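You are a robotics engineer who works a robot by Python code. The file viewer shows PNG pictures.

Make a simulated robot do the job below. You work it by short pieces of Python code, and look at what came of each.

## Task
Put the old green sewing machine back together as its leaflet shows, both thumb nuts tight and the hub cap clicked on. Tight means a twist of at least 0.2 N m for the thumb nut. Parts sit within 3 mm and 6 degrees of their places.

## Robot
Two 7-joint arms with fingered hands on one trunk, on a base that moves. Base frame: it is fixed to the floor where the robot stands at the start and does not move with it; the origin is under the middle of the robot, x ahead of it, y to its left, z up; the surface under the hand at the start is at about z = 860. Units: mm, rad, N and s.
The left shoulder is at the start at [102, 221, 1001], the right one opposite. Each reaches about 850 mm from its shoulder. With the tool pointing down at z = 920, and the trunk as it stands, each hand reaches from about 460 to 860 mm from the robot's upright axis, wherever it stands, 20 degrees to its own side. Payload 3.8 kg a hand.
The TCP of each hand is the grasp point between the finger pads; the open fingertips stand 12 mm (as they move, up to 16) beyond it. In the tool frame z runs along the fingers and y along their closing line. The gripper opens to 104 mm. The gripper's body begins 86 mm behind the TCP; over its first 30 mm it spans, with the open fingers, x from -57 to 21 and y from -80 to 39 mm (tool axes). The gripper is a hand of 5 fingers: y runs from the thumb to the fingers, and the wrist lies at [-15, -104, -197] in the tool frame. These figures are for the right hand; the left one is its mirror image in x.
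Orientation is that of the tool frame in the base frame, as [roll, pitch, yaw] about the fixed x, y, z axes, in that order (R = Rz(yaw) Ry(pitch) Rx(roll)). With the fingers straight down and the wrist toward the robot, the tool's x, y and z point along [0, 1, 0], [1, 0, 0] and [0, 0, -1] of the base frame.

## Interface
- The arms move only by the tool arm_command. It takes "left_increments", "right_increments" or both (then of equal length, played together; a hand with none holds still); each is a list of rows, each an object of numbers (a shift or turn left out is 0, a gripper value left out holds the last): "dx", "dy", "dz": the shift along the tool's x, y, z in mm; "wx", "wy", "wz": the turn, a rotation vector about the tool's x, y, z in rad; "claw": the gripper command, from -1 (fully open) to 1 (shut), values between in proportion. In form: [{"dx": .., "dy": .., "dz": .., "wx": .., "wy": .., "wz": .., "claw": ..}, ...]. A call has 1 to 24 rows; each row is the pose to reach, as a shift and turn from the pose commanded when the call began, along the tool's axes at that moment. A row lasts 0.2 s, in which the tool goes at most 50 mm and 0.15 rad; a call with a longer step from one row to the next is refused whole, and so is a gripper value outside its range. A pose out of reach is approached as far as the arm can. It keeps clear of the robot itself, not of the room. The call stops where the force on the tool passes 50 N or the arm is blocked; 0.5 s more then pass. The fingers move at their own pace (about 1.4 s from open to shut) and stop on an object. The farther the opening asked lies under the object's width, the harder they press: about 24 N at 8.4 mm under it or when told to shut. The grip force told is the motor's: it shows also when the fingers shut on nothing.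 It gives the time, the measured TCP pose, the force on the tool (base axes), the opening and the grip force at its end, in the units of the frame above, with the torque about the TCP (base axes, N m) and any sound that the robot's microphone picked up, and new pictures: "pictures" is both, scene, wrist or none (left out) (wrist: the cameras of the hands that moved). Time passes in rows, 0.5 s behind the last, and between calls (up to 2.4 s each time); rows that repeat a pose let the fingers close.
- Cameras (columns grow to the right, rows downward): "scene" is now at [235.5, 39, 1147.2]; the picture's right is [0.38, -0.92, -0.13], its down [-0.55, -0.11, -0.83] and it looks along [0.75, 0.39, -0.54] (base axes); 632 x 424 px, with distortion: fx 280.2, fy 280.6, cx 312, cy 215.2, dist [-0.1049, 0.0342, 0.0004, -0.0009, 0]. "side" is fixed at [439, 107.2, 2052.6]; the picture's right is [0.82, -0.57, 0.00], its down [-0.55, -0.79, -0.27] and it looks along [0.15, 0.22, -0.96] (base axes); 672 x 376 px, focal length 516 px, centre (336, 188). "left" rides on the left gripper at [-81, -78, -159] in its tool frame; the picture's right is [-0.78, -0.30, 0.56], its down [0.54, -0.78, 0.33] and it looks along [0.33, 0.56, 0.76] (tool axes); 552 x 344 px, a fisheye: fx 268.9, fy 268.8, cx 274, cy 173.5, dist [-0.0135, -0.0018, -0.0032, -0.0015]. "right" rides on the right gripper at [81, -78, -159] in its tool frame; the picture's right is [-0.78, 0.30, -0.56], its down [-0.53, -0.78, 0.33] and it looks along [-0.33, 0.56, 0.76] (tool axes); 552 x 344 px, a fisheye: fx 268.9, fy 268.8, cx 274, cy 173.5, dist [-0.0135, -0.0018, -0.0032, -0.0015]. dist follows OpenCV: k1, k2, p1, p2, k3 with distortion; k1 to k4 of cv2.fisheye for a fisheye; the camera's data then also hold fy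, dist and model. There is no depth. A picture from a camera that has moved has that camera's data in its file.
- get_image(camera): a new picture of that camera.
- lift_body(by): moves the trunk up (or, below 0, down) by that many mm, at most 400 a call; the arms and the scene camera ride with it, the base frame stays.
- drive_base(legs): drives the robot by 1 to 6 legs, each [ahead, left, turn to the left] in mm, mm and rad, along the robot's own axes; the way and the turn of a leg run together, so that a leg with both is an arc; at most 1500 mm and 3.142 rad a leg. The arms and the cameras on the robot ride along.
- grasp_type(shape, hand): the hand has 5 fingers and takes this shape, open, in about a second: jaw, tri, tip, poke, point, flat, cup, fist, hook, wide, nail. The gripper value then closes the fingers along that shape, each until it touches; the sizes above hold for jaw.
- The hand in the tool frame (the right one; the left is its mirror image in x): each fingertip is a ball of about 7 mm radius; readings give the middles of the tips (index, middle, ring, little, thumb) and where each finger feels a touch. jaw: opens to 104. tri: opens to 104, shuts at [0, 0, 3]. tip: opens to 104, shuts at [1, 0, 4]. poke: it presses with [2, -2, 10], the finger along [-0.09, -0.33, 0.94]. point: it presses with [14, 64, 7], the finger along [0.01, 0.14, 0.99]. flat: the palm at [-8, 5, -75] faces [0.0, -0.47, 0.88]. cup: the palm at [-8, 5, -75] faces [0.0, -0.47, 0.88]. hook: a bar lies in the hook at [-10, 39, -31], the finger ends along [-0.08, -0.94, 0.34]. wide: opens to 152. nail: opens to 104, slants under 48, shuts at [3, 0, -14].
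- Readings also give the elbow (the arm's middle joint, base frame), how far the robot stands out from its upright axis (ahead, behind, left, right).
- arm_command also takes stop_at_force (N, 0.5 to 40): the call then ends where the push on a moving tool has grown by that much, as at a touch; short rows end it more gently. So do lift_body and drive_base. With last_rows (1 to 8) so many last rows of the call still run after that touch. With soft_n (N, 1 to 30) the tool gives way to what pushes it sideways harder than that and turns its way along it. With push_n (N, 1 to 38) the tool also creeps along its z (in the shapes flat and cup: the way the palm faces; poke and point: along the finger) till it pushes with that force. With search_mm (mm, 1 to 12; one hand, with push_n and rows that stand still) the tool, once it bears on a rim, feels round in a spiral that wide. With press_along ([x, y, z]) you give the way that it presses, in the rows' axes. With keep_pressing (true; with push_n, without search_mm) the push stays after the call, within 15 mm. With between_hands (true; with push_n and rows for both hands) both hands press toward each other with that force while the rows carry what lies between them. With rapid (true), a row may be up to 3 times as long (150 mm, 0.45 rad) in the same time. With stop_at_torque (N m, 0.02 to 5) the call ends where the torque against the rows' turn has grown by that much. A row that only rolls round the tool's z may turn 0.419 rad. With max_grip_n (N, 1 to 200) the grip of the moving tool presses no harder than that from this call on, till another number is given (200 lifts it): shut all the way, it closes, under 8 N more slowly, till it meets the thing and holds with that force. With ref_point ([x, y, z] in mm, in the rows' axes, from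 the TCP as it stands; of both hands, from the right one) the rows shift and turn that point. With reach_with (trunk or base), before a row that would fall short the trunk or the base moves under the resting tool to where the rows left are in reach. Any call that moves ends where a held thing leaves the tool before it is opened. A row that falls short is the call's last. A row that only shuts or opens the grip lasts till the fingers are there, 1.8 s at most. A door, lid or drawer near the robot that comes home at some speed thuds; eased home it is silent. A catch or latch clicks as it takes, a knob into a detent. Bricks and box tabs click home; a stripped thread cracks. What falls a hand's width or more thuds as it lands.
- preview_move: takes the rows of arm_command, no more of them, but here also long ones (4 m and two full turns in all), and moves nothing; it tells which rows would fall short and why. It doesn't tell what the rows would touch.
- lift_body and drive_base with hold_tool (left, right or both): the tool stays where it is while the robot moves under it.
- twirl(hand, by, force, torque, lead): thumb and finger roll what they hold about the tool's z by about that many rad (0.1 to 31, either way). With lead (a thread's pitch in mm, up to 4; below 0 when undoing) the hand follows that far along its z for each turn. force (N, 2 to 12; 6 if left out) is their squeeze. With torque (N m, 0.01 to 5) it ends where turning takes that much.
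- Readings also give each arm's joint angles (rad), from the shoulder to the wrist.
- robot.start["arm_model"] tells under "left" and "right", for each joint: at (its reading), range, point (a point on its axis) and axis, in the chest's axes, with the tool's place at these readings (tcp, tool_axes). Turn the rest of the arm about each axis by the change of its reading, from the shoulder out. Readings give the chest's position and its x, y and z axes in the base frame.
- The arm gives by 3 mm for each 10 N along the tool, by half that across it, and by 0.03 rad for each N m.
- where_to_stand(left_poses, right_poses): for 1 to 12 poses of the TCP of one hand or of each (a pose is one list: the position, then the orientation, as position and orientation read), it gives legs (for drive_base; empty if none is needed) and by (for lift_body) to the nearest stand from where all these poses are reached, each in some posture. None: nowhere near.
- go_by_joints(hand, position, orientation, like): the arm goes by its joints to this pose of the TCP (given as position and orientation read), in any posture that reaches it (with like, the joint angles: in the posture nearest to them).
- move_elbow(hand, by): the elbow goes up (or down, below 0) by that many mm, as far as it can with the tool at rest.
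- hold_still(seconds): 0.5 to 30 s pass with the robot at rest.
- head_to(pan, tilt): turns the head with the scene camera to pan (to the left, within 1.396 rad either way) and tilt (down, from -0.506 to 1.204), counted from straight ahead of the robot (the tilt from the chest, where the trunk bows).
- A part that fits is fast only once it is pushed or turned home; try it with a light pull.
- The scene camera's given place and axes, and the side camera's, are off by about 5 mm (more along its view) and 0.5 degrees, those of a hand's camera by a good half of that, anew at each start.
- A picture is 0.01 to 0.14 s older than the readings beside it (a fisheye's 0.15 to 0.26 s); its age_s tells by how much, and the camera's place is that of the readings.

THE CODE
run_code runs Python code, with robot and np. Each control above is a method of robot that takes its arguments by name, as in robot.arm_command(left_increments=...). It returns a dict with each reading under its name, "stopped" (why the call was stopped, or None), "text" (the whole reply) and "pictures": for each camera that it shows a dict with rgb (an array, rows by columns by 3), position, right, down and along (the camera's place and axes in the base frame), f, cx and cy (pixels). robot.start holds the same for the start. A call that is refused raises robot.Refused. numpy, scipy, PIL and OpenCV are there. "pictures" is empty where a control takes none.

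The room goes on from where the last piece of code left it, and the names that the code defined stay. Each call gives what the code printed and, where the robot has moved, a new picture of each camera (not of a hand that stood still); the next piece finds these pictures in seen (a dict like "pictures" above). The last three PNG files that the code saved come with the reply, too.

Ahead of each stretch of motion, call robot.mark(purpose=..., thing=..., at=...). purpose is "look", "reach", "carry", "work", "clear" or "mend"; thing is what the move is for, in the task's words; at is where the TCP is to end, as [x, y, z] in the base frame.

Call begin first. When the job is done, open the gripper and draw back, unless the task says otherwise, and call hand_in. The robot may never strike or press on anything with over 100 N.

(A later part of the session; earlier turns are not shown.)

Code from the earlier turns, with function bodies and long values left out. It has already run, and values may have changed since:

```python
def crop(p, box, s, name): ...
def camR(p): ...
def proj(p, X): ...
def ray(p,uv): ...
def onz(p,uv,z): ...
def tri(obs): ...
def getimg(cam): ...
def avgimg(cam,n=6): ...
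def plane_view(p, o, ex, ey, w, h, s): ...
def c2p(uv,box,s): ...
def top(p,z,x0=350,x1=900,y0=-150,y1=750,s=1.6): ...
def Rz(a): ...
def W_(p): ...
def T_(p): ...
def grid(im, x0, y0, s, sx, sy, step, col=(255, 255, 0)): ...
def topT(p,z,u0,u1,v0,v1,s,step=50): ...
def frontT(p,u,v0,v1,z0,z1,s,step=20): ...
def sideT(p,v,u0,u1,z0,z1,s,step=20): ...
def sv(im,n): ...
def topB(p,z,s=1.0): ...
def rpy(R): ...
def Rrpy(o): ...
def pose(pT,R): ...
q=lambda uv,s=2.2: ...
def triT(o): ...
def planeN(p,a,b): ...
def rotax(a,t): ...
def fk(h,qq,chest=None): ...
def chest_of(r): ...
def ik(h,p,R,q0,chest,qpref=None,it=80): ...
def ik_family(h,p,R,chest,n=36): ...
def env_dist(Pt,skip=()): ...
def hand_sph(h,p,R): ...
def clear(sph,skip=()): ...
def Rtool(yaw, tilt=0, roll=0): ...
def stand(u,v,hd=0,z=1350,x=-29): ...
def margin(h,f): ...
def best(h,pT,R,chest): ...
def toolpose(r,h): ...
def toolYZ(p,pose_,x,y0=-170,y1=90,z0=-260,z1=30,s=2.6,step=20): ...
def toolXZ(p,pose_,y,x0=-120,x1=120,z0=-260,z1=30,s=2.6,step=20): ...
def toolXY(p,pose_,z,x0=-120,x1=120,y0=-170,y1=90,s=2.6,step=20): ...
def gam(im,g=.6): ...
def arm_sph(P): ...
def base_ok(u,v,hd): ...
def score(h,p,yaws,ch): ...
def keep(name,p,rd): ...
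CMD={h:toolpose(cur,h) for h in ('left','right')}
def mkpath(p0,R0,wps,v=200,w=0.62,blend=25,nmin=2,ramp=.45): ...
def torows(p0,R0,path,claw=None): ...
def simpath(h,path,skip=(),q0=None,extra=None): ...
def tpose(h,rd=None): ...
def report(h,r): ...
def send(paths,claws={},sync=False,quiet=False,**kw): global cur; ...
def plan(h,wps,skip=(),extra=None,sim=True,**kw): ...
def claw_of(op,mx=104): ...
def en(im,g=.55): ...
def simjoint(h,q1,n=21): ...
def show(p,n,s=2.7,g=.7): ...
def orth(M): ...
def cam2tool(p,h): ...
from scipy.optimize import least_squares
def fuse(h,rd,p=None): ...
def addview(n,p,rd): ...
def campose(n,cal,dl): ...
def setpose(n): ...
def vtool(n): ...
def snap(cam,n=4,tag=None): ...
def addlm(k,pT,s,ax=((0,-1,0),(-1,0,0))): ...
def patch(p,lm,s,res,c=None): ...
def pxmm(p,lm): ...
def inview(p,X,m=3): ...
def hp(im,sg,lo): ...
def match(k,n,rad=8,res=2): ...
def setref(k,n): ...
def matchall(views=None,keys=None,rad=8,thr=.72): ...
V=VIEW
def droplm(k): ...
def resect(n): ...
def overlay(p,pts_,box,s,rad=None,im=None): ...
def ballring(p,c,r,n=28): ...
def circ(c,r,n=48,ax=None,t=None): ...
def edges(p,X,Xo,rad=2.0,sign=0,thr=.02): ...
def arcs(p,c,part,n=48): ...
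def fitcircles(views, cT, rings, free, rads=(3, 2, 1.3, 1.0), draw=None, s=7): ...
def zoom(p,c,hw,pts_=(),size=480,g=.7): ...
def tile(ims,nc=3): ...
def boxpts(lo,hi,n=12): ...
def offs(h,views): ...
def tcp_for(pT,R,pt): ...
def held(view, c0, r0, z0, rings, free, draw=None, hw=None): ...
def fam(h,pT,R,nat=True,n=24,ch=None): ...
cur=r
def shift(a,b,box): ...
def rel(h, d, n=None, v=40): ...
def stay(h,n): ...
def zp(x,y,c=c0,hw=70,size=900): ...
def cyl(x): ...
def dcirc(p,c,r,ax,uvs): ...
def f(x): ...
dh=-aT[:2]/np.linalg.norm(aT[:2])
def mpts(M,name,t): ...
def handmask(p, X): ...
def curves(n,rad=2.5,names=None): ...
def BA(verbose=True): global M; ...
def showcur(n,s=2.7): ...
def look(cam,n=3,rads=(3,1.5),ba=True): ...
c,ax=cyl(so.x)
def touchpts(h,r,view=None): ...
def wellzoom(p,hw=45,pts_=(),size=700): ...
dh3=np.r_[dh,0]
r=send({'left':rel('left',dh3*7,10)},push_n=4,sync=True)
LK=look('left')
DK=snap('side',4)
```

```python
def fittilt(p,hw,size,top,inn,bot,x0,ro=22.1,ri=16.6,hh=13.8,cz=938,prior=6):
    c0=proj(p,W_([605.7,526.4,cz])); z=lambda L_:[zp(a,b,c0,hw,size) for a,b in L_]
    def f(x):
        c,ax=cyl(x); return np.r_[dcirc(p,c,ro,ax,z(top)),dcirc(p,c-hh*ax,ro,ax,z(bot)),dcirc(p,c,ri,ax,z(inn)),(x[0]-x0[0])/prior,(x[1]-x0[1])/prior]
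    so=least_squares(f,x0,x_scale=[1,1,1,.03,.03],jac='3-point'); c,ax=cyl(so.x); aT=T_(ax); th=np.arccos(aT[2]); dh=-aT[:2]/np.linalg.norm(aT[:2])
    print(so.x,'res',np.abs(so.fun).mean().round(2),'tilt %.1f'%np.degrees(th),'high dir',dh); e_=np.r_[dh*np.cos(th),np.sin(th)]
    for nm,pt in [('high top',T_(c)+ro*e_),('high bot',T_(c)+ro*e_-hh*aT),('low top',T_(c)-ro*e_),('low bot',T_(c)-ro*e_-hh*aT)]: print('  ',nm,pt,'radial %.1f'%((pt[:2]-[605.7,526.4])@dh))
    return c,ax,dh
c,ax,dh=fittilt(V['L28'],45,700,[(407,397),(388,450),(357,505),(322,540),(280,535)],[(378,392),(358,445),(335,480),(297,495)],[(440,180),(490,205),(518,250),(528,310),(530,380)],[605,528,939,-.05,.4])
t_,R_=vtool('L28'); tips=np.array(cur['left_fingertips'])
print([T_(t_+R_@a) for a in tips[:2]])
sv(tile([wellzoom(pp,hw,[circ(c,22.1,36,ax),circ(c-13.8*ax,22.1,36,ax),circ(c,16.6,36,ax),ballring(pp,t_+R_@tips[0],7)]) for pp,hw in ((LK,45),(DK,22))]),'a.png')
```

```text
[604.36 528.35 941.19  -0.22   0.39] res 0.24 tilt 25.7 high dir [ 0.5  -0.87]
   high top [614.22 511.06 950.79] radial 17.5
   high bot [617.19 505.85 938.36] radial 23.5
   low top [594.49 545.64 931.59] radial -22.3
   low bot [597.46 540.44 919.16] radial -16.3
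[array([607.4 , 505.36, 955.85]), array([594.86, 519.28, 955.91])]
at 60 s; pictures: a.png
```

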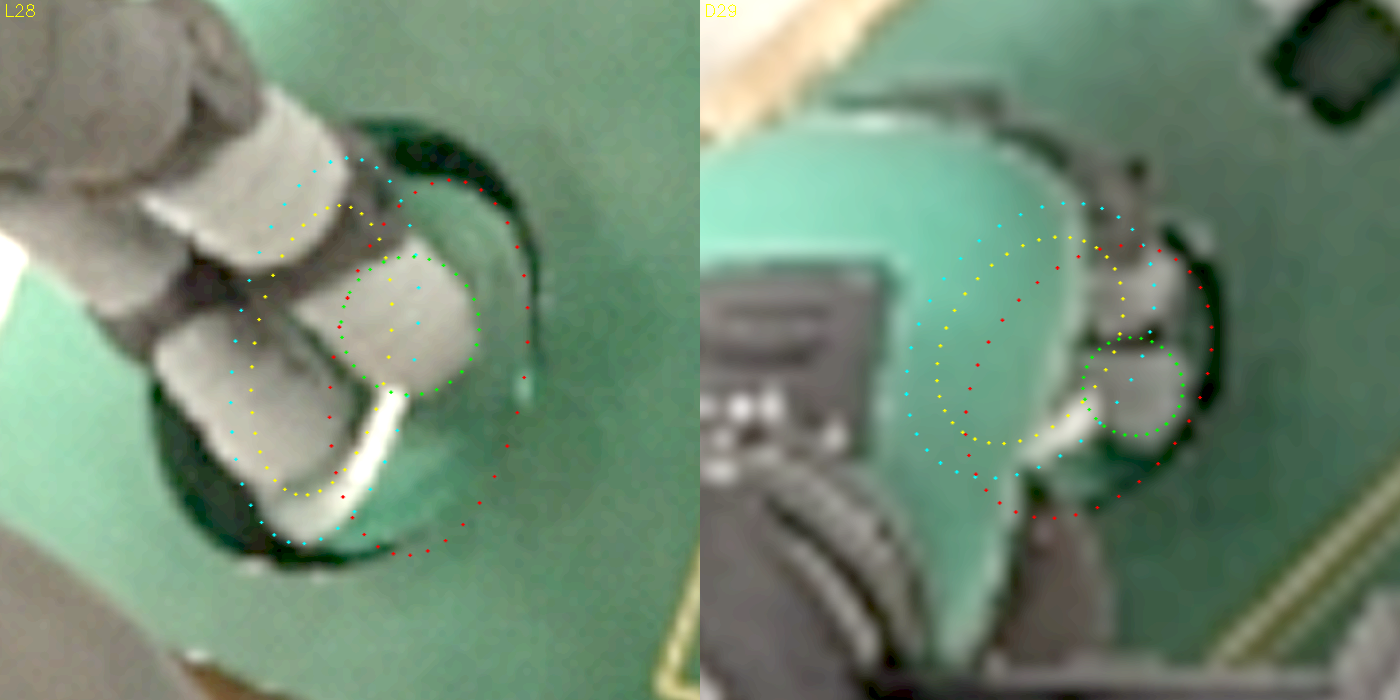

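```python
tip_now=T_(t_+R_@[-9,34,4]); d=np.array([612.3,513.3,0])-tip_now*[1,1,0]; print(d)
p0,R0_=CMD['left']; path=[(p0+W_(x),R0_) for x in ([0,0,2.5],[d[0]*.15,d[1]*.15,5.5],[d[0]*.6,d[1]*.6,6.5],[d[0],d[1],6],[d[0],d[1],5.5])]
r=send({'left':path}); LK=look('left')
r=send({'left':rel('left',[0,0,-7],5)},stop_at_force=2.5)
LK2=look('left'); print(r['left_fingertips'],touchpts('left',r,LK2['name']))
sv(tile([wellzoom(pp,45,[circ(c,22.1,36,ax),circ(c-13.8*ax,22.1,36,ax)]) for pp in (LK,LK2)]),'a.png')
```

```text
[4.42 6.6  0.  ]
left t=61.4 T [582.45 495.22 963.4 ] yaw 45.4 z [-0.  0. -1.] F [-0.43 -0.52  0.5 ] Tq [-0.02 -0.02 -0.01] open 52.1 grip 0.0 stop: None | cmd-meas [-1.39  0.02  1.5 ] 0.27
    {"left joints allow a turn about the tool's z of": [4.887, -0.349]}
view L30
 tcp [582.96 495.98 964.13] cmd-act [-1.9  -0.74  0.77] tilt [-3.35  0.99] pts 4 crv 129
left t=63.0 T [581.81 495.57 960.4 ] yaw 45.2 z [ 0.  0. -1.] F [-0.95  1.24  1.7 ] Tq [ 0.07 -0.06  0.05] open 51.6 grip 0.0 stop: stopped in row 5 (left hand): the force on the tool changed by as much as was asked; the commanded pose now lies on the row's line, as far along as the tool got | cmd-meas [-0.75 -0.33 -2.5 ] 0.17
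    {'left_touch': [[-10.1, 35.1, 11.7], None, None, None, None], "left joints allow a turn about the tool's z of": [4.887, -0.175], 'stopped in row 5 (left hand)': "the force on the tool changed by as much as was asked; the commanded pose now lies on the row's line, as far along as the tool got"}
view L31
 tcp [582.97 495.78 960.31] cmd-act [-1.16 -0.21  0.09] tilt [-0.76  3.3 ] pts 4 crv 126
[[-8.9, 33.9, 4.8], [9.1, 33.8, 4.2], [24.5, -6.3, -55.5], [36.0, -7.4, -62.1], [-0.3, -34.0, 3.5]] [array([614.82, 513.69, 948.65]), None, None, None, None]
at 63 s; pictures: scene, left, side, a.png
```

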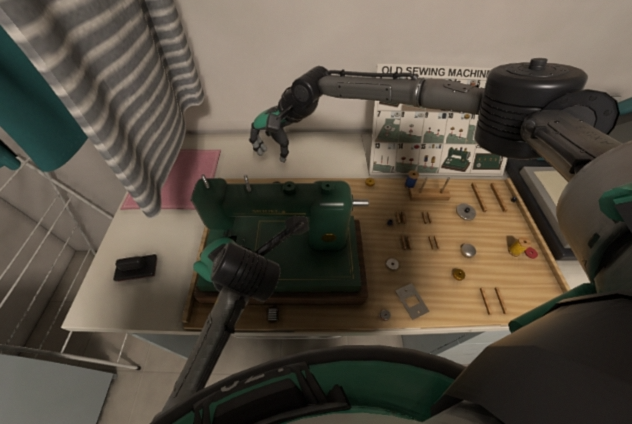

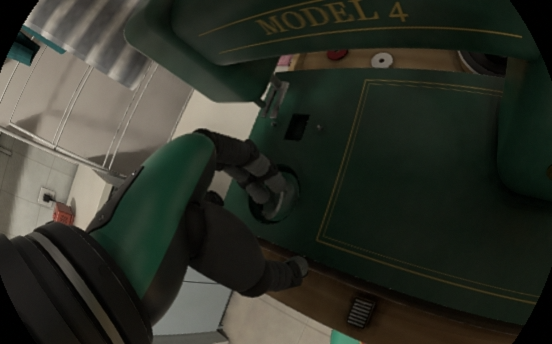

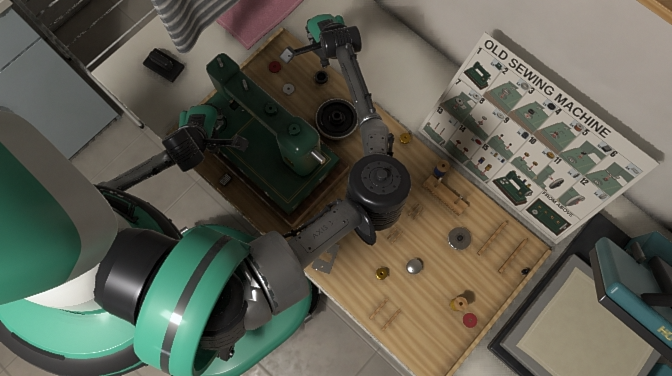

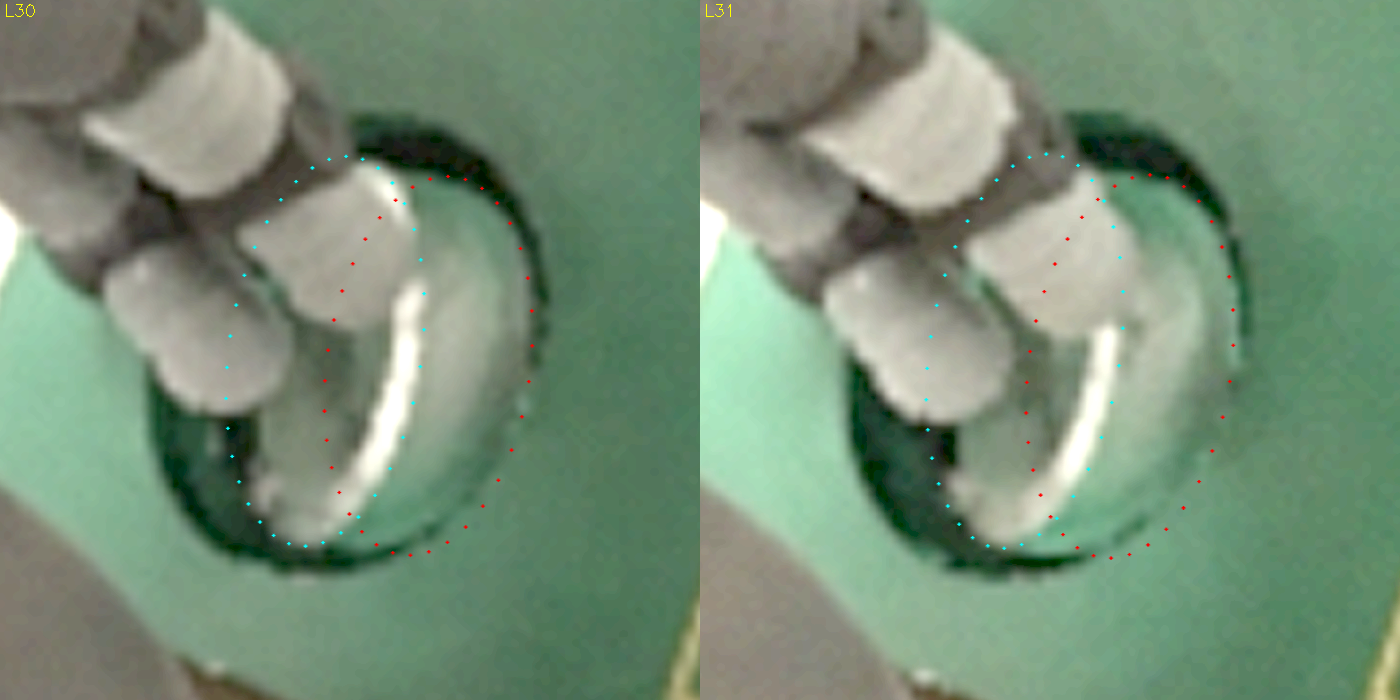

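```python
dh3=np.array([.35,-.94,0])
r=send({'left':rel('left',dh3*5,6)+[rel('left',dh3*5,1)[0]]*2},push_n=6,keep_pressing=True,sync=True)
LK=look('left'); print(r['left_fingertips'],touchpts('left',r,LK['name'])); DK=snap('side',4)
sv(tile([wellzoom(LK,45),wellzoom(DK,22)]),'a.png')
```

```text
left t=65.1 T [585.11 492.05 959.9 ] yaw 45.4 z [ 0.01  0.01 -1.  ] F [-0.35  2.54  5.4 ] Tq [ 0.14 -0.16  0.05] open 52.4 grip 0.0 stop: None | cmd-meas [-1.55 -1.18  0.5 ] 0.4
    {'left_mean force': [-0.67, 1.62, 5.77], 'left_still pressing with': 6, 'left_touch': [[-6.0, 35.9, 12.2], None, None, None, None], 'right_mean force': [-0.01, 0.26, -0.01], "left joints allow a turn about the tool's z of": [4.887, -0.175]}
view L32
 tcp [584.78 492.29 959.64] cmd-act [ 0.33 -0.24  0.26] tilt [5.04 6.2 ] pts 5 crv 119
[[-8.9, 33.9, 4.8], [9.1, 33.8, 4.2], [24.5, -6.3, -55.5], [36.0, -7.4, -62.1], [-0.3, -34.0, 3.5]] [array([614.3 , 513.75, 947.72]), None, None, None, None]
view D33
at 65 s; pictures: scene, left, side, a.png
```

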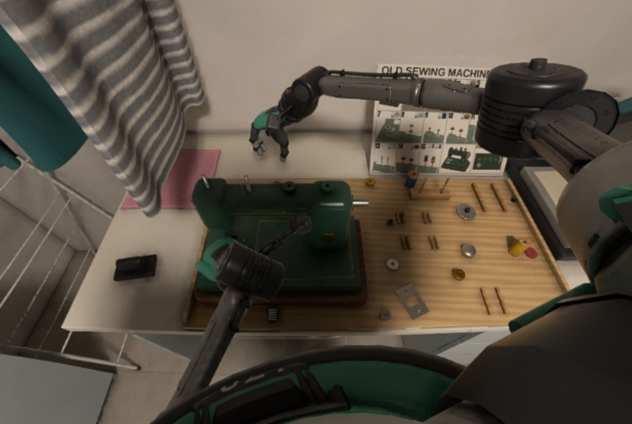

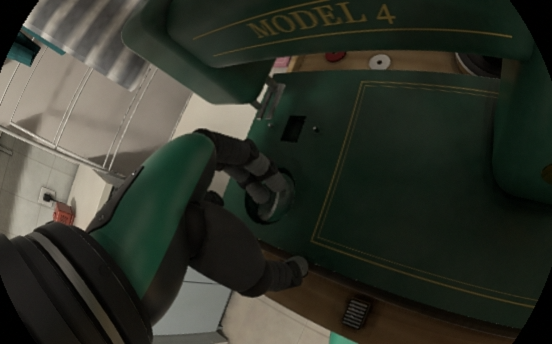

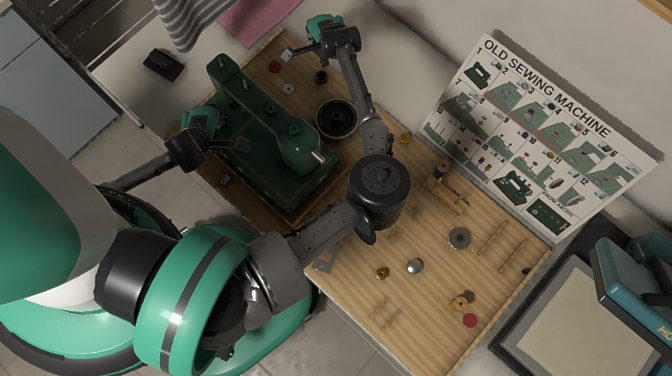

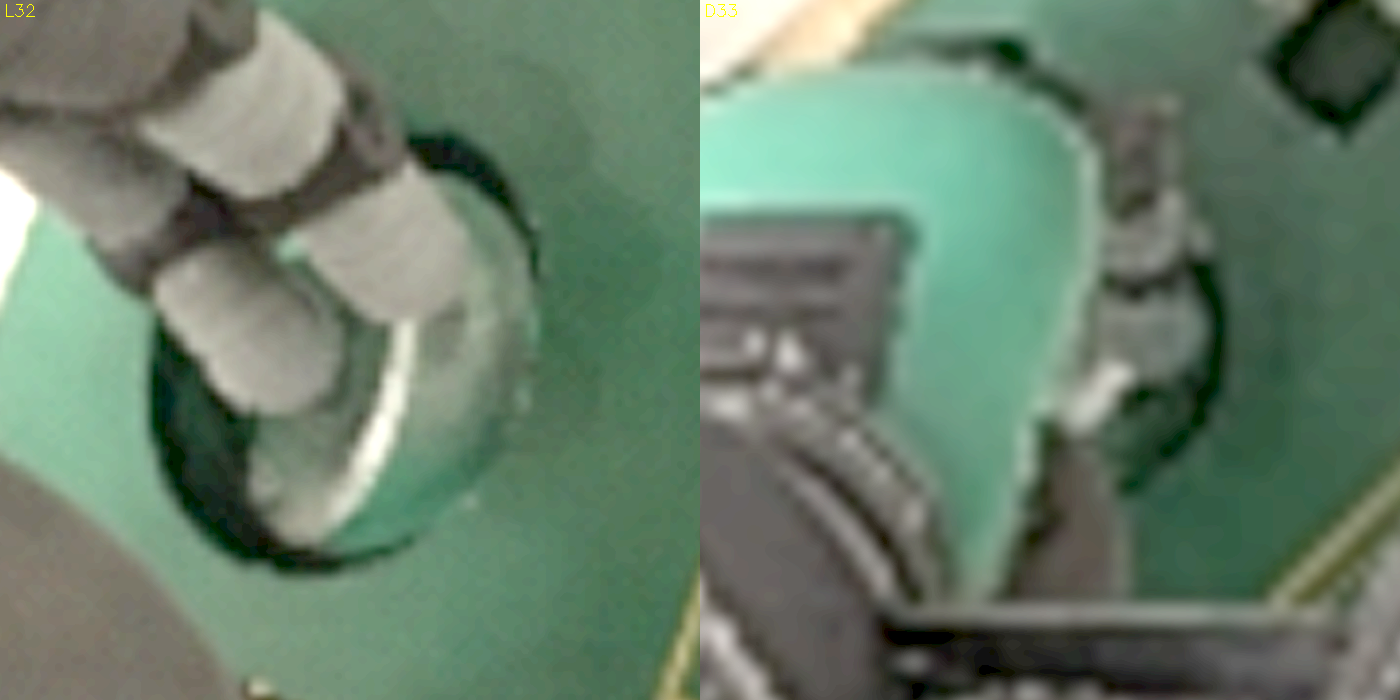

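```python
d=np.array([-3.6,11.2,0]); p0,R0_=CMD['left']
path=[(p0+W_(x),R0_) for x in ([0,0,3.5],[d[0]*.3,d[1]*.3,5],[d[0]*.75,d[1]*.75,4.5],[d[0],d[1],2])]
r=send({'left':path})
r=send({'left':rel('left',[0,0,-8],5)},stop_at_force=2.5)
LK=look('left'); t_,R_=vtool(LK['name']); print('ball',T_(t_+R_@[-9,34,4.3]),touchpts('left',r,LK['name']))
sv(wellzoom(LK,45),'a.png')
```

```text
left t=66.4 T [581.26 503.08 959.5 ] yaw 45.2 z [-0.01  0.   -1.  ] F [-0.26 -0.25 -0.5 ] Tq [-0.02  0.02 -0.01] open 52.1 grip 0.0 stop: None | cmd-meas [0.25 0.17 2.4 ] 0.72
    {"left joints allow a turn about the tool's z of": [4.887, -0.349]}
left t=68.1 T [579.94 503.58 954.1 ] yaw 45.4 z [-0.  0. -1.] F [0.13 1.92 0.5 ] Tq [0.01 0.06 0.07] open 52.2 grip 0.1 stop: stopped in row 5 (left hand): the force on the tool changed by as much as was asked; the commanded pose now lies on the row's line, as far along as the tool got | cmd-meas [ 1.57 -0.33 -0.2 ] 0.65
    {'left_touch': [[-13.9, 31.8, 6.3], None, None, None, None], "left joints allow a turn about the tool's z of": [4.887, -0.349], 'stopped in row 5 (left hand)': "the force on the tool changed by as much as was asked; the commanded pose now lies on the row's line, as far along as the tool got"}
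view L34
 tcp [580.68 503.53 953.45] cmd-act [-0.74  0.06  0.65] tilt [-4.67  2.28] pts 6 crv 126
ball [610.93 521.44 949.05] [array([612.87, 516.44, 947.03]), None, None, None, None]
at 68 s; pictures: scene, left, side, a.png
```

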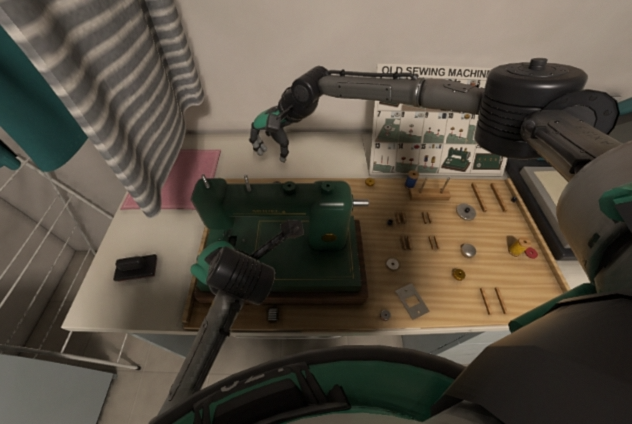

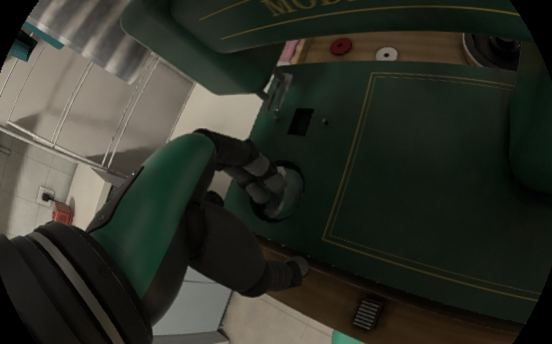

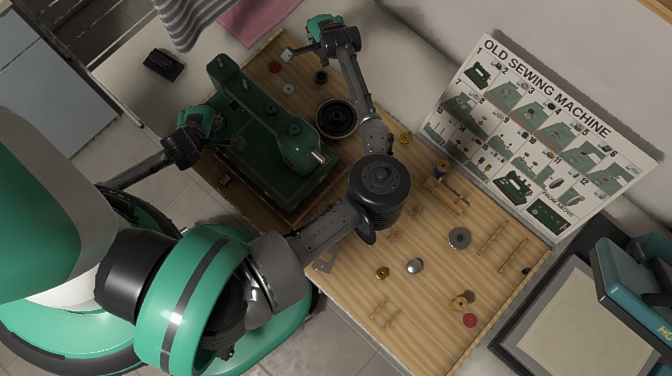

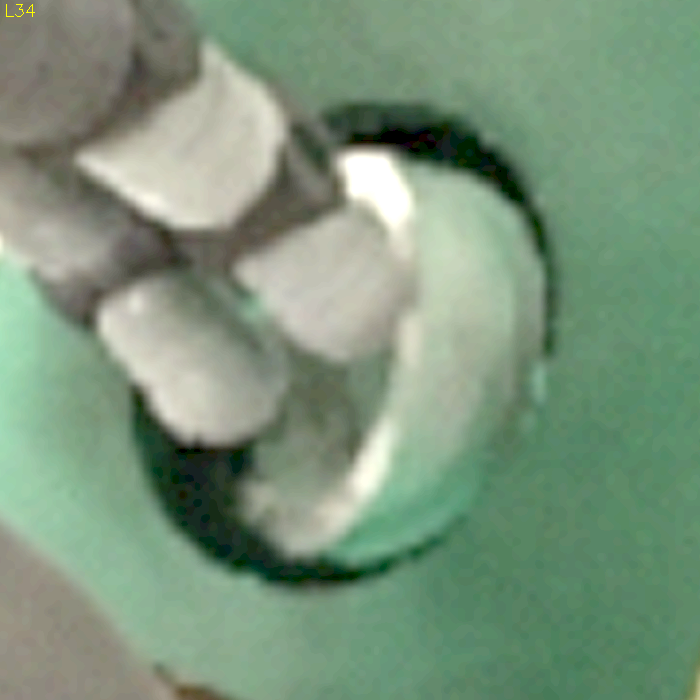

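```python
dh3=np.array([.2,-.98,0])
r=send({'left':rel('left',dh3*2.5+[0,0,2],2)}); print(r.get('left_touch'))
r=send({'left':rel('left',dh3*5.5,6)+[rel('left',dh3*5.5,1)[0]]*2},push_n=4,keep_pressing=True,sync=True)
LK=look('left'); t_,R_=vtool(LK['name']); print('ball',T_(t_+R_@[-9,34,4.3]),touchpts('left',r,LK['name'])); DK=snap('side',4)
sv(tile([wellzoom(LK,45),wellzoom(DK,22)]),'a.png')
```

```text
left t=68.6 T [581.67 502.17 954.6 ] yaw 45.5 z [-0.  0. -1.] F [-2.45  3.22  0.6 ] Tq [0.07 0.01 0.15] open 52.2 grip 0.1 stop: None | cmd-meas [-1.23 -1.03  1.5 ] 0.17
    {'left_touch': [[-13.0, 33.5, 7.7], None, None, None, None], "left joints allow a turn about the tool's z of": [4.887, -0.175]}
[[-13.0, 33.5, 7.7], None, None, None, None]
left t=70.5 T [581.04 499.85 953.9 ] yaw 46.3 z [ 0.    0.01 -1.  ] F [-6.15 10.83  3.5 ] Tq [ 0.15 -0.1   0.43] open 52.9 grip 0.0 stop: None | cmd-meas [ 0.5 -4.1  2.2] 1.09
    {'left_mean force': [-7.4, 8.56, 4.19], 'left_still pressing with': 4, 'left_touch': [[-12.8, 36.2, 7.8], None, None, None, None], 'right_mean force': [-0.12, -0.21, 0.12], "left joints allow a turn about the tool's z of": [4.887, -0.175]}
view L35
 tcp [581.13 499.64 954.06] cmd-act [-0.09  0.21 -0.16] tilt [0.42 8.97] pts 6 crv 125
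ball [611.12 518.05 949.94] [array([615.39, 517.05, 946.43]), None, None, None, None]
view D36
at 71 s; pictures: scene, left, side, a.png
```

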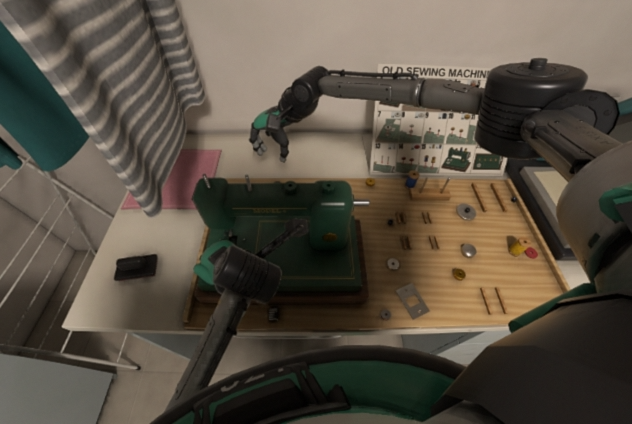

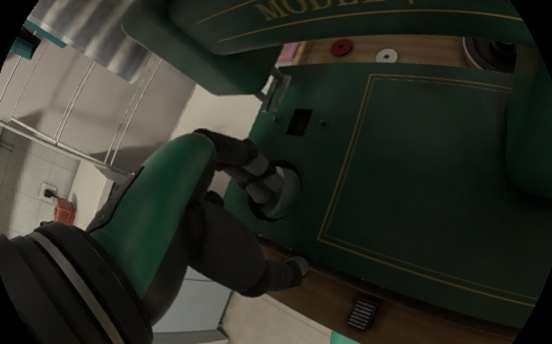

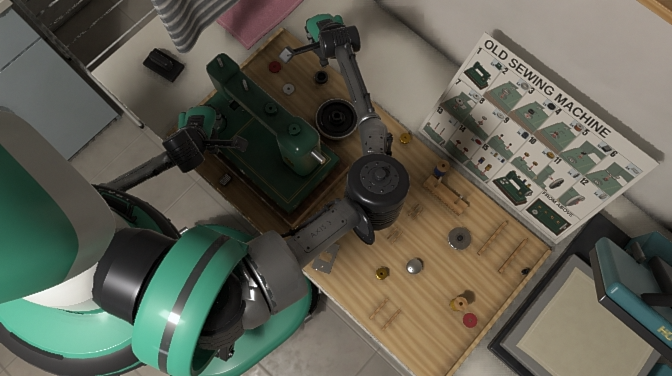

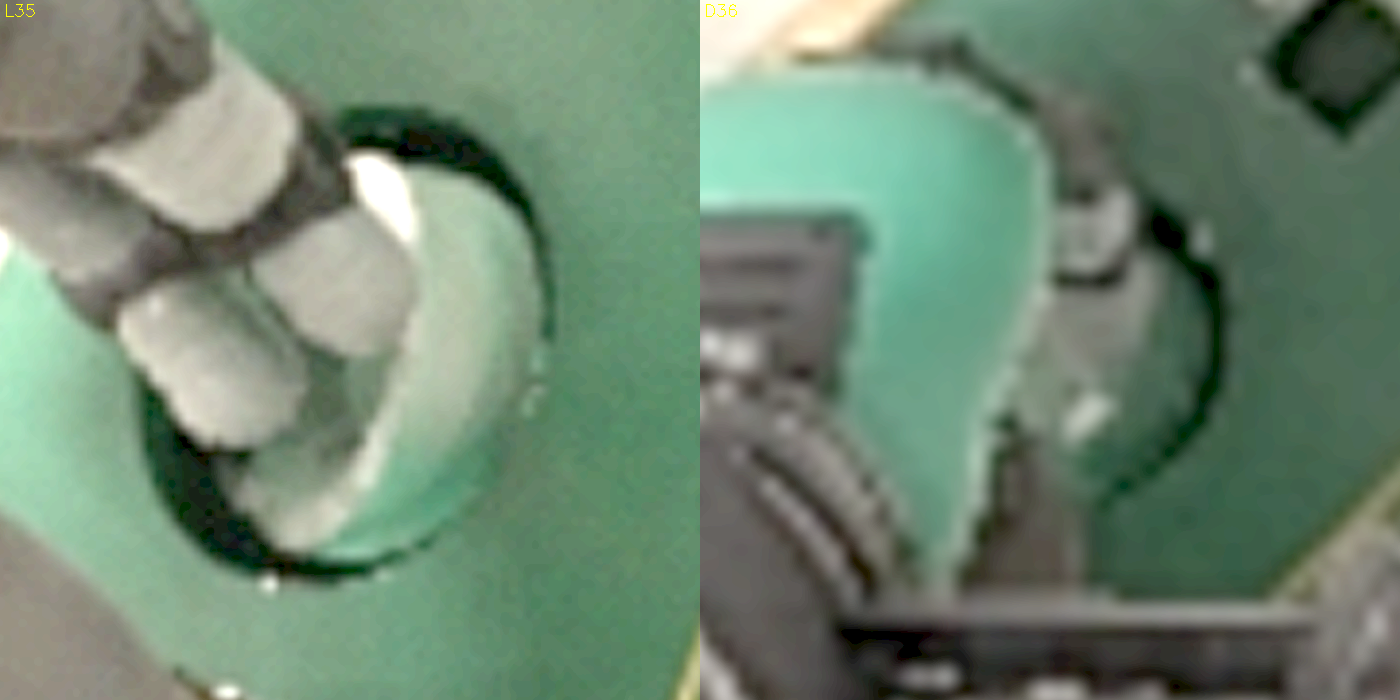

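```python
r=send({'left':rel('left',[-3.6,9.5,0.5],3)+[rel('left',[-3.6,9.5,0.5],1)[0]]},sync=True)
LK=look('left'); t_,R_=vtool(LK['name']); print('ball',T_(t_+R_@[-9,34,4.3]),r['left_fingertips']); DK=snap('side',4)
sv(tile([wellzoom(LK,45),wellzoom(DK,22)]),'a.png')
```

```text
left t=71.8 T [579.71 505.28 954.4 ] yaw 45.5 z [ 0.  0. -1.] F [-0.11  2.69  2.5 ] Tq [ 0.   -0.03  0.08] open 50.3 grip 0.1 stop: None | cmd-meas [-2.27  4.07  0.  ] 1.01
    {'left_touch': [[-15.2, 29.0, 6.9], None, None, None, None], "left joints allow a turn about the tool's z of": [4.887, -0.349]}
view L37
 tcp [580.01 505.65 954.04] cmd-act [-0.3  -0.37  0.36] tilt [-0.24  2.  ] pts 4 crv 124
ball [610.23 523.65 949.77] [[-11.1, 30.3, 4.4], [9.1, 33.8, 4.2], [24.5, -6.3, -55.5], [36.0, -7.4, -62.1], [-0.3, -34.0, 3.5]]
view D38
at 72 s; pictures: scene, left, side, a.png
```

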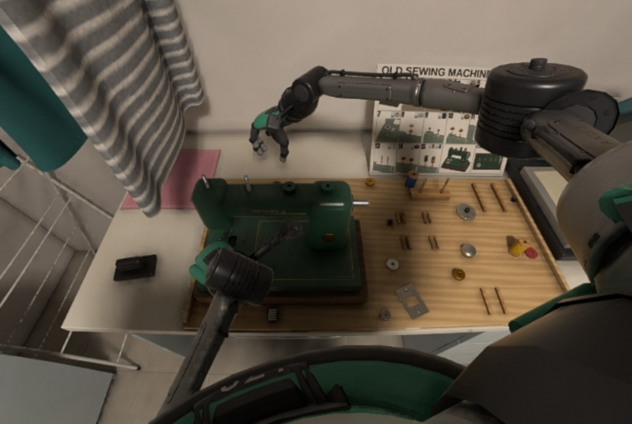

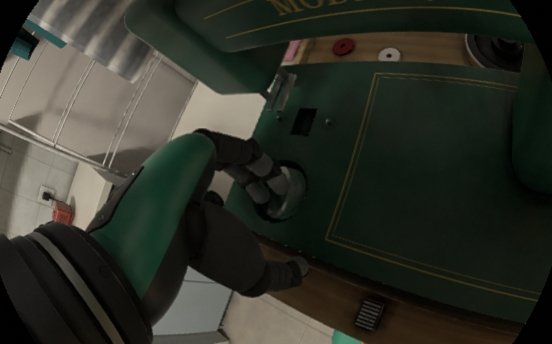

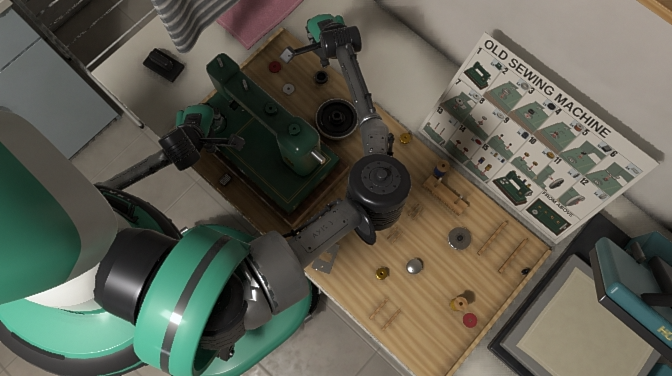

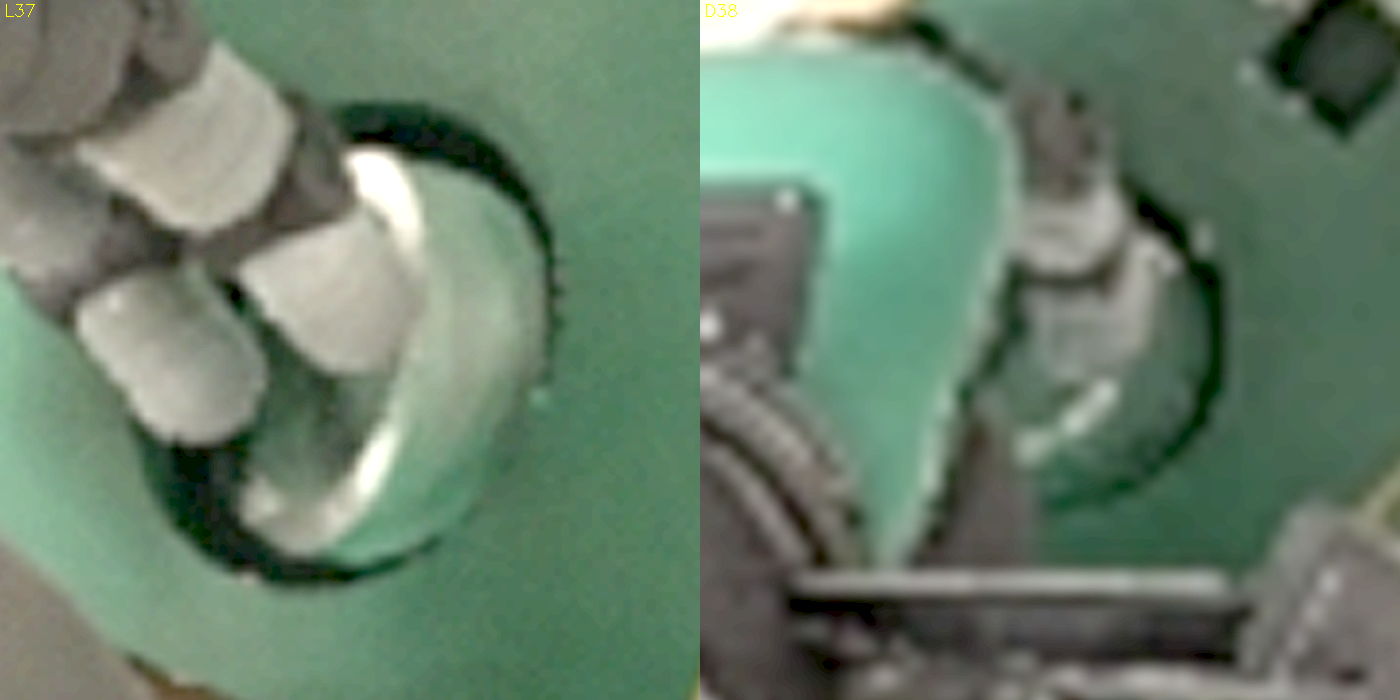

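```python
c,ax,dh=fittilt(V['L37'],45,700,[(370,148),(403,170),(422,230),(423,300),(405,400),(388,470),(350,532),(300,553),(243,520),(243,470)],[(378,425),(350,485),(312,512)],[(440,168),(500,200),(538,260),(546,330),(528,400),(490,468)],[605,530,937,-.2,.5],prior=15)
sv(tile([wellzoom(pp,hw,[circ(c,22.1,36,ax),circ(c-13.8*ax,22.1,36,ax),circ(c,16.6,36,ax)]) for pp,hw in ((LK,45),(DK,22))]),'a.png')
```

```text
[604.67 529.74 938.85  -0.21   0.44] res 0.7 tilt 28.5 high dir [ 0.44 -0.9 ]
   high top [613.12 512.26 949.4 ] radial 16.0
   high bot [615.99 506.33 937.28] radial 22.6
   low top [596.22 547.22 928.3 ] radial -22.9
   low bot [599.08 541.29 916.17] radial -16.3
at 72 s; pictures: a.png
```

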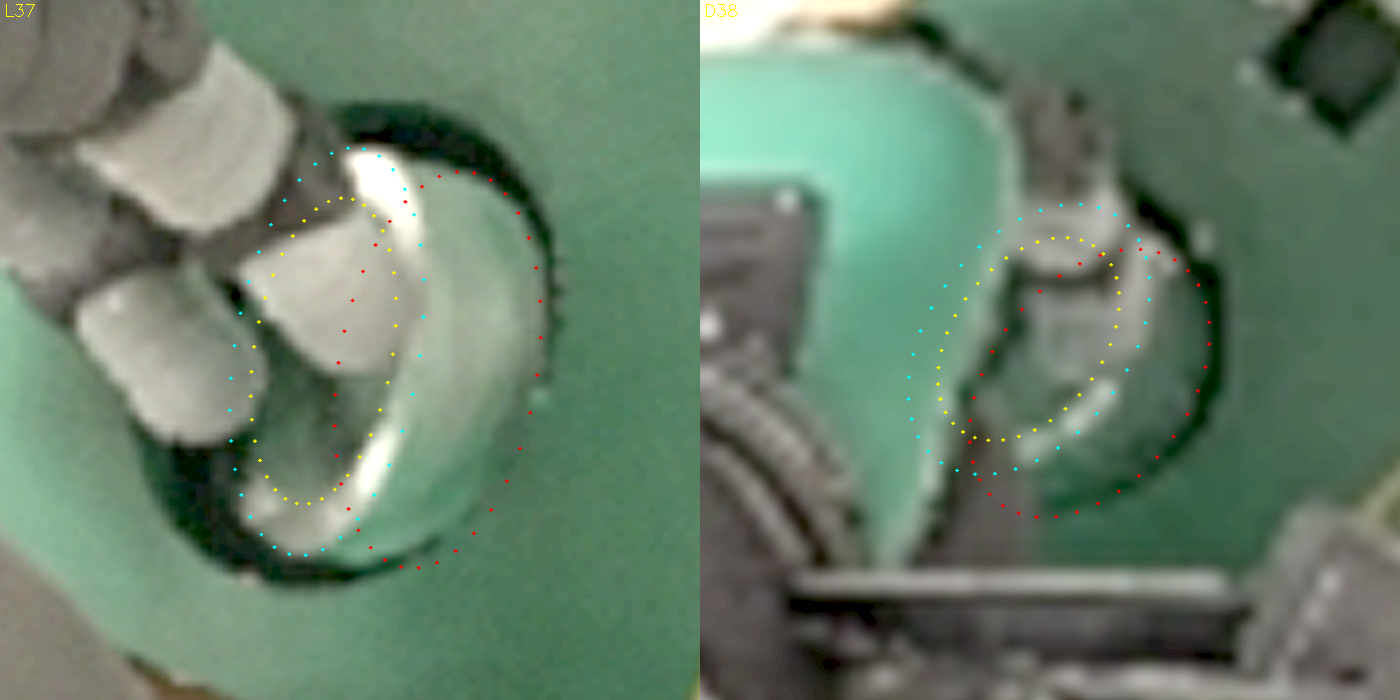

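```python
r=send({'left':rel('left',[-3,2.2,2],2)})
r=send({'left':rel('left',[0,0,-10.5],5)},stop_at_force=3)
LK=look('left'); t_,R_=vtool(LK['name']); print('ball',[T_(t_+R_@a) for a in np.array(r['left_fingertips'])[[0,1,4]]],r['left_fingertips'],touchpts('left',r,LK['name']))
sv(wellzoom(LK,45),'a.png')
```

```text
left t=72.7 T [575.58 505.6  955.4 ] yaw 45.2 z [-0.  0. -1.] F [-0.84  0.81  0.3 ] Tq [-0.01 -0.01  0.04] open 51.7 grip 0.0 stop: None | cmd-meas [1.13 1.88 1.  ] 0.38
    {"left joints allow a turn about the tool's z of": [4.887, -0.349]}
left t=74.2 T [576.09 505.59 944.7 ] yaw 45.1 z [-0.  0. -1.] F [ 0.5  0.4 -0.3] Tq [0.01 0.02 0.  ] open 51.7 grip 0.1 stop: None | cmd-meas [0.62 1.89 1.2 ] 0.39
    {"left joints allow a turn about the tool's z of": [4.887, -0.349]}
view L39
 tcp [575.51 506.09 945.03] cmd-act [1.2  1.39 0.87] tilt [-4.05  1.43] pts 4 crv 122
ball [array([605.09, 523.8 , 940.83]), array([592.79, 536.53, 940.8 ]), array([551.81, 481.71, 941.59])] [[-8.6, 33.4, 4.1], [9.1, 33.8, 4.2], [24.5, -6.3, -55.5], [36.0, -7.4, -62.1], [-0.3, -34.0, 3.5]] []
at 74 s; pictures: scene, left, side, a.png
```

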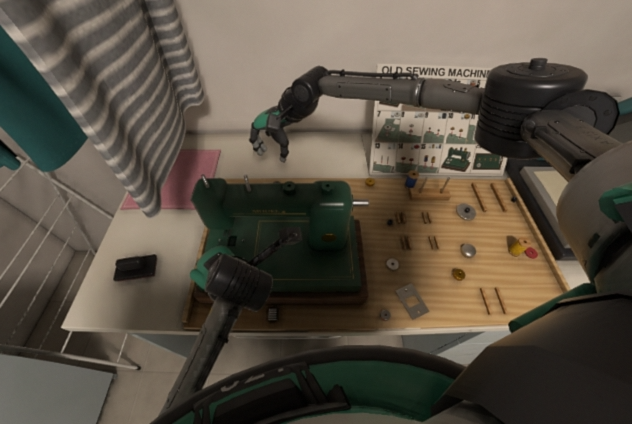

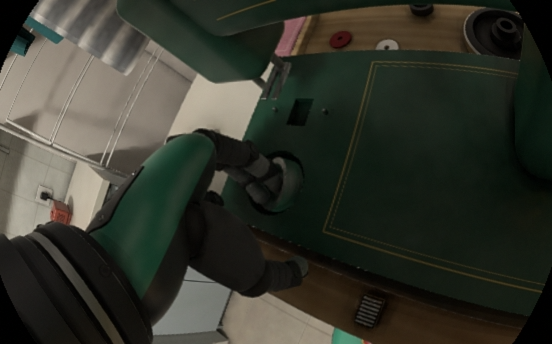

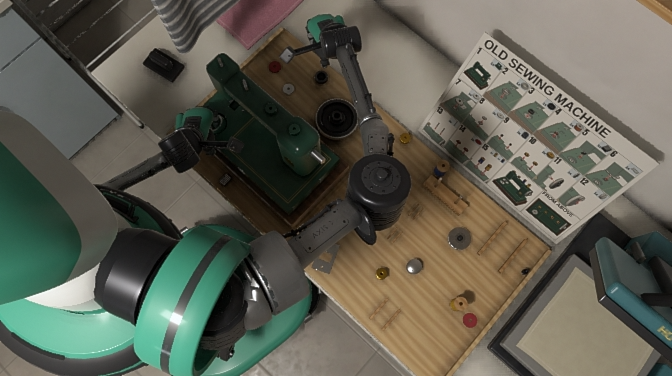

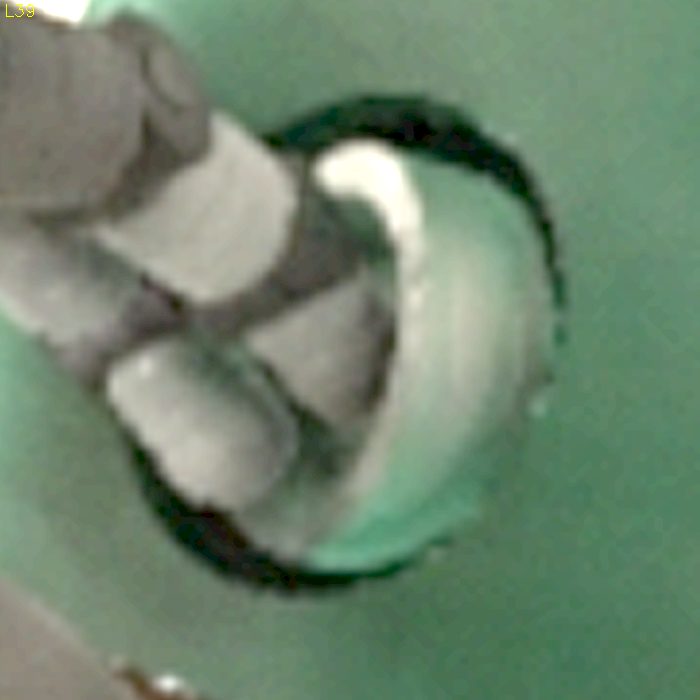

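```python
def relpath(h,ds,v=20):
    p0,R0_=CMD[h]; return mkpath(p0,R0_,[(p0+W_(d),None) for d in ds],v=v,blend=2,ramp=.2)
d3=np.array([.4,-.917,0])
r=send({'left':relpath('left',[d3*4.5,d3*10+[0,0,6],d3*16+[0,0,10]])},stop_at_force=6)
LK=look('left'); t_,R_=vtool(LK['name']); print('ball',[T_(t_+R_@a) for a in np.array(r['left_fingertips'])[[0,1,4]]],r['left_fingertips'],touchpts('left',r,LK['name'])); DK=snap('side',4)
sv(tile([wellzoom(LK,55),wellzoom(DK,26)]),'a.png')
```

```text
left t=75.9 T [582.5  491.83 954.5 ] yaw 45.4 z [-0.01  0.   -1.  ] F [-0.99  1.05 -0.6 ] Tq [-0.02  0.02  0.05] open 52.0 grip 0.0 stop: None | cmd-meas [0.61 0.98 1.4 ] 0.36
    {'left_touch': [[-13.7, 31.2, 4.0], None, None, None, None], "left joints allow a turn about the tool's z of": [4.887, -0.175]}
view L40
 tcp [582.39 492.72 953.85] cmd-act [0.72 0.08 2.05] tilt [-5.54  2.13] pts 5 crv 113
ball [array([612.29, 510.69, 949.82]), array([599.62, 523.19, 949.62]), array([558.71, 468.31, 950.43])] [[-8.7, 33.8, 3.9], [9.1, 33.8, 4.2], [24.5, -6.3, -55.5], [36.0, -7.4, -62.1], [-0.3, -34.0, 3.5]] [array([614.03, 505.33, 949.7 ]), None, None, None, None]
view D41
at 76 s; pictures: scene, left, side, a.png
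```

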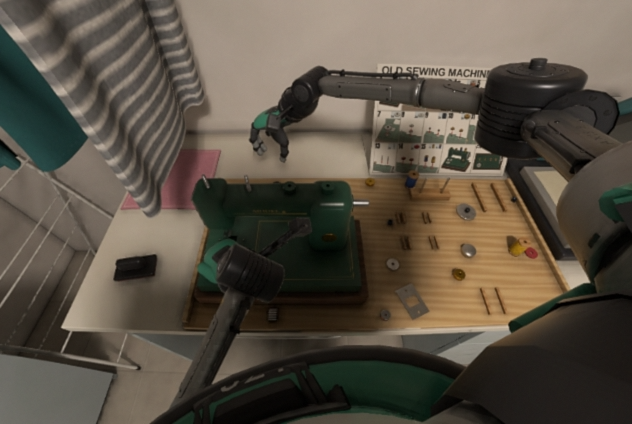

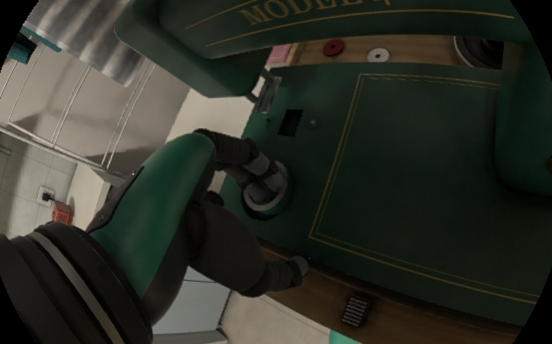

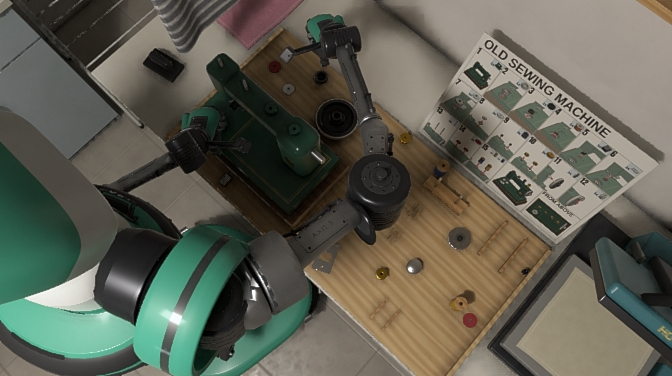

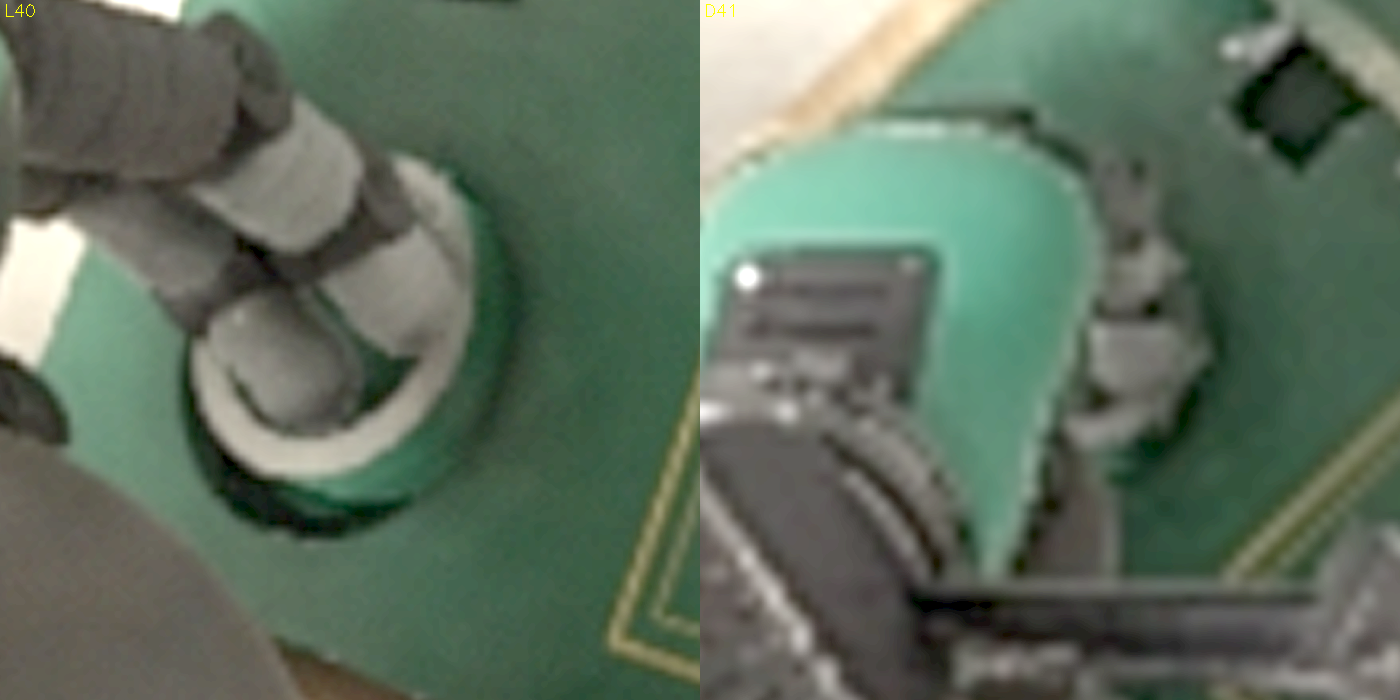

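```python
c,ax,dh=fittilt(V['L40'],55,700,[(400,156),(445,178),(468,220),(474,280),(462,345),(430,410),(385,452),(325,477),(265,470),(215,430),(193,370)],[(232,385),(265,420),(315,435),(365,420),(405,385),(432,345)],[(512,290),(500,370),(455,450)],[608,521,950,-.05,.05],prior=30)
t_,R_=vtool('L40'); tips=np.array(cur['left_fingertips'])
sv(tile([wellzoom(pp,hw,[circ(c,22.1,36,ax),circ(c-13.8*ax,22.1,36,ax),circ(c,16.6,36,ax),circ(W_([605.7,526.4,941.6]),26.5)]) for pp,hw in ((LK,55),(DK,26))]),'a.png')
```

```text
[609.23 525.68 947.46  -0.06  -0.16] res 0.53 tilt 9.8 high dir [0.35 0.94]
   high top [616.82 546.1  951.21] radial 22.3
   high bot [617.64 548.29 937.61] radial 24.7
   low top [601.65 505.27 943.72] radial -21.2
   low bot [602.46 507.46 930.12] radial -18.9
at 76 s; pictures: a.png
```

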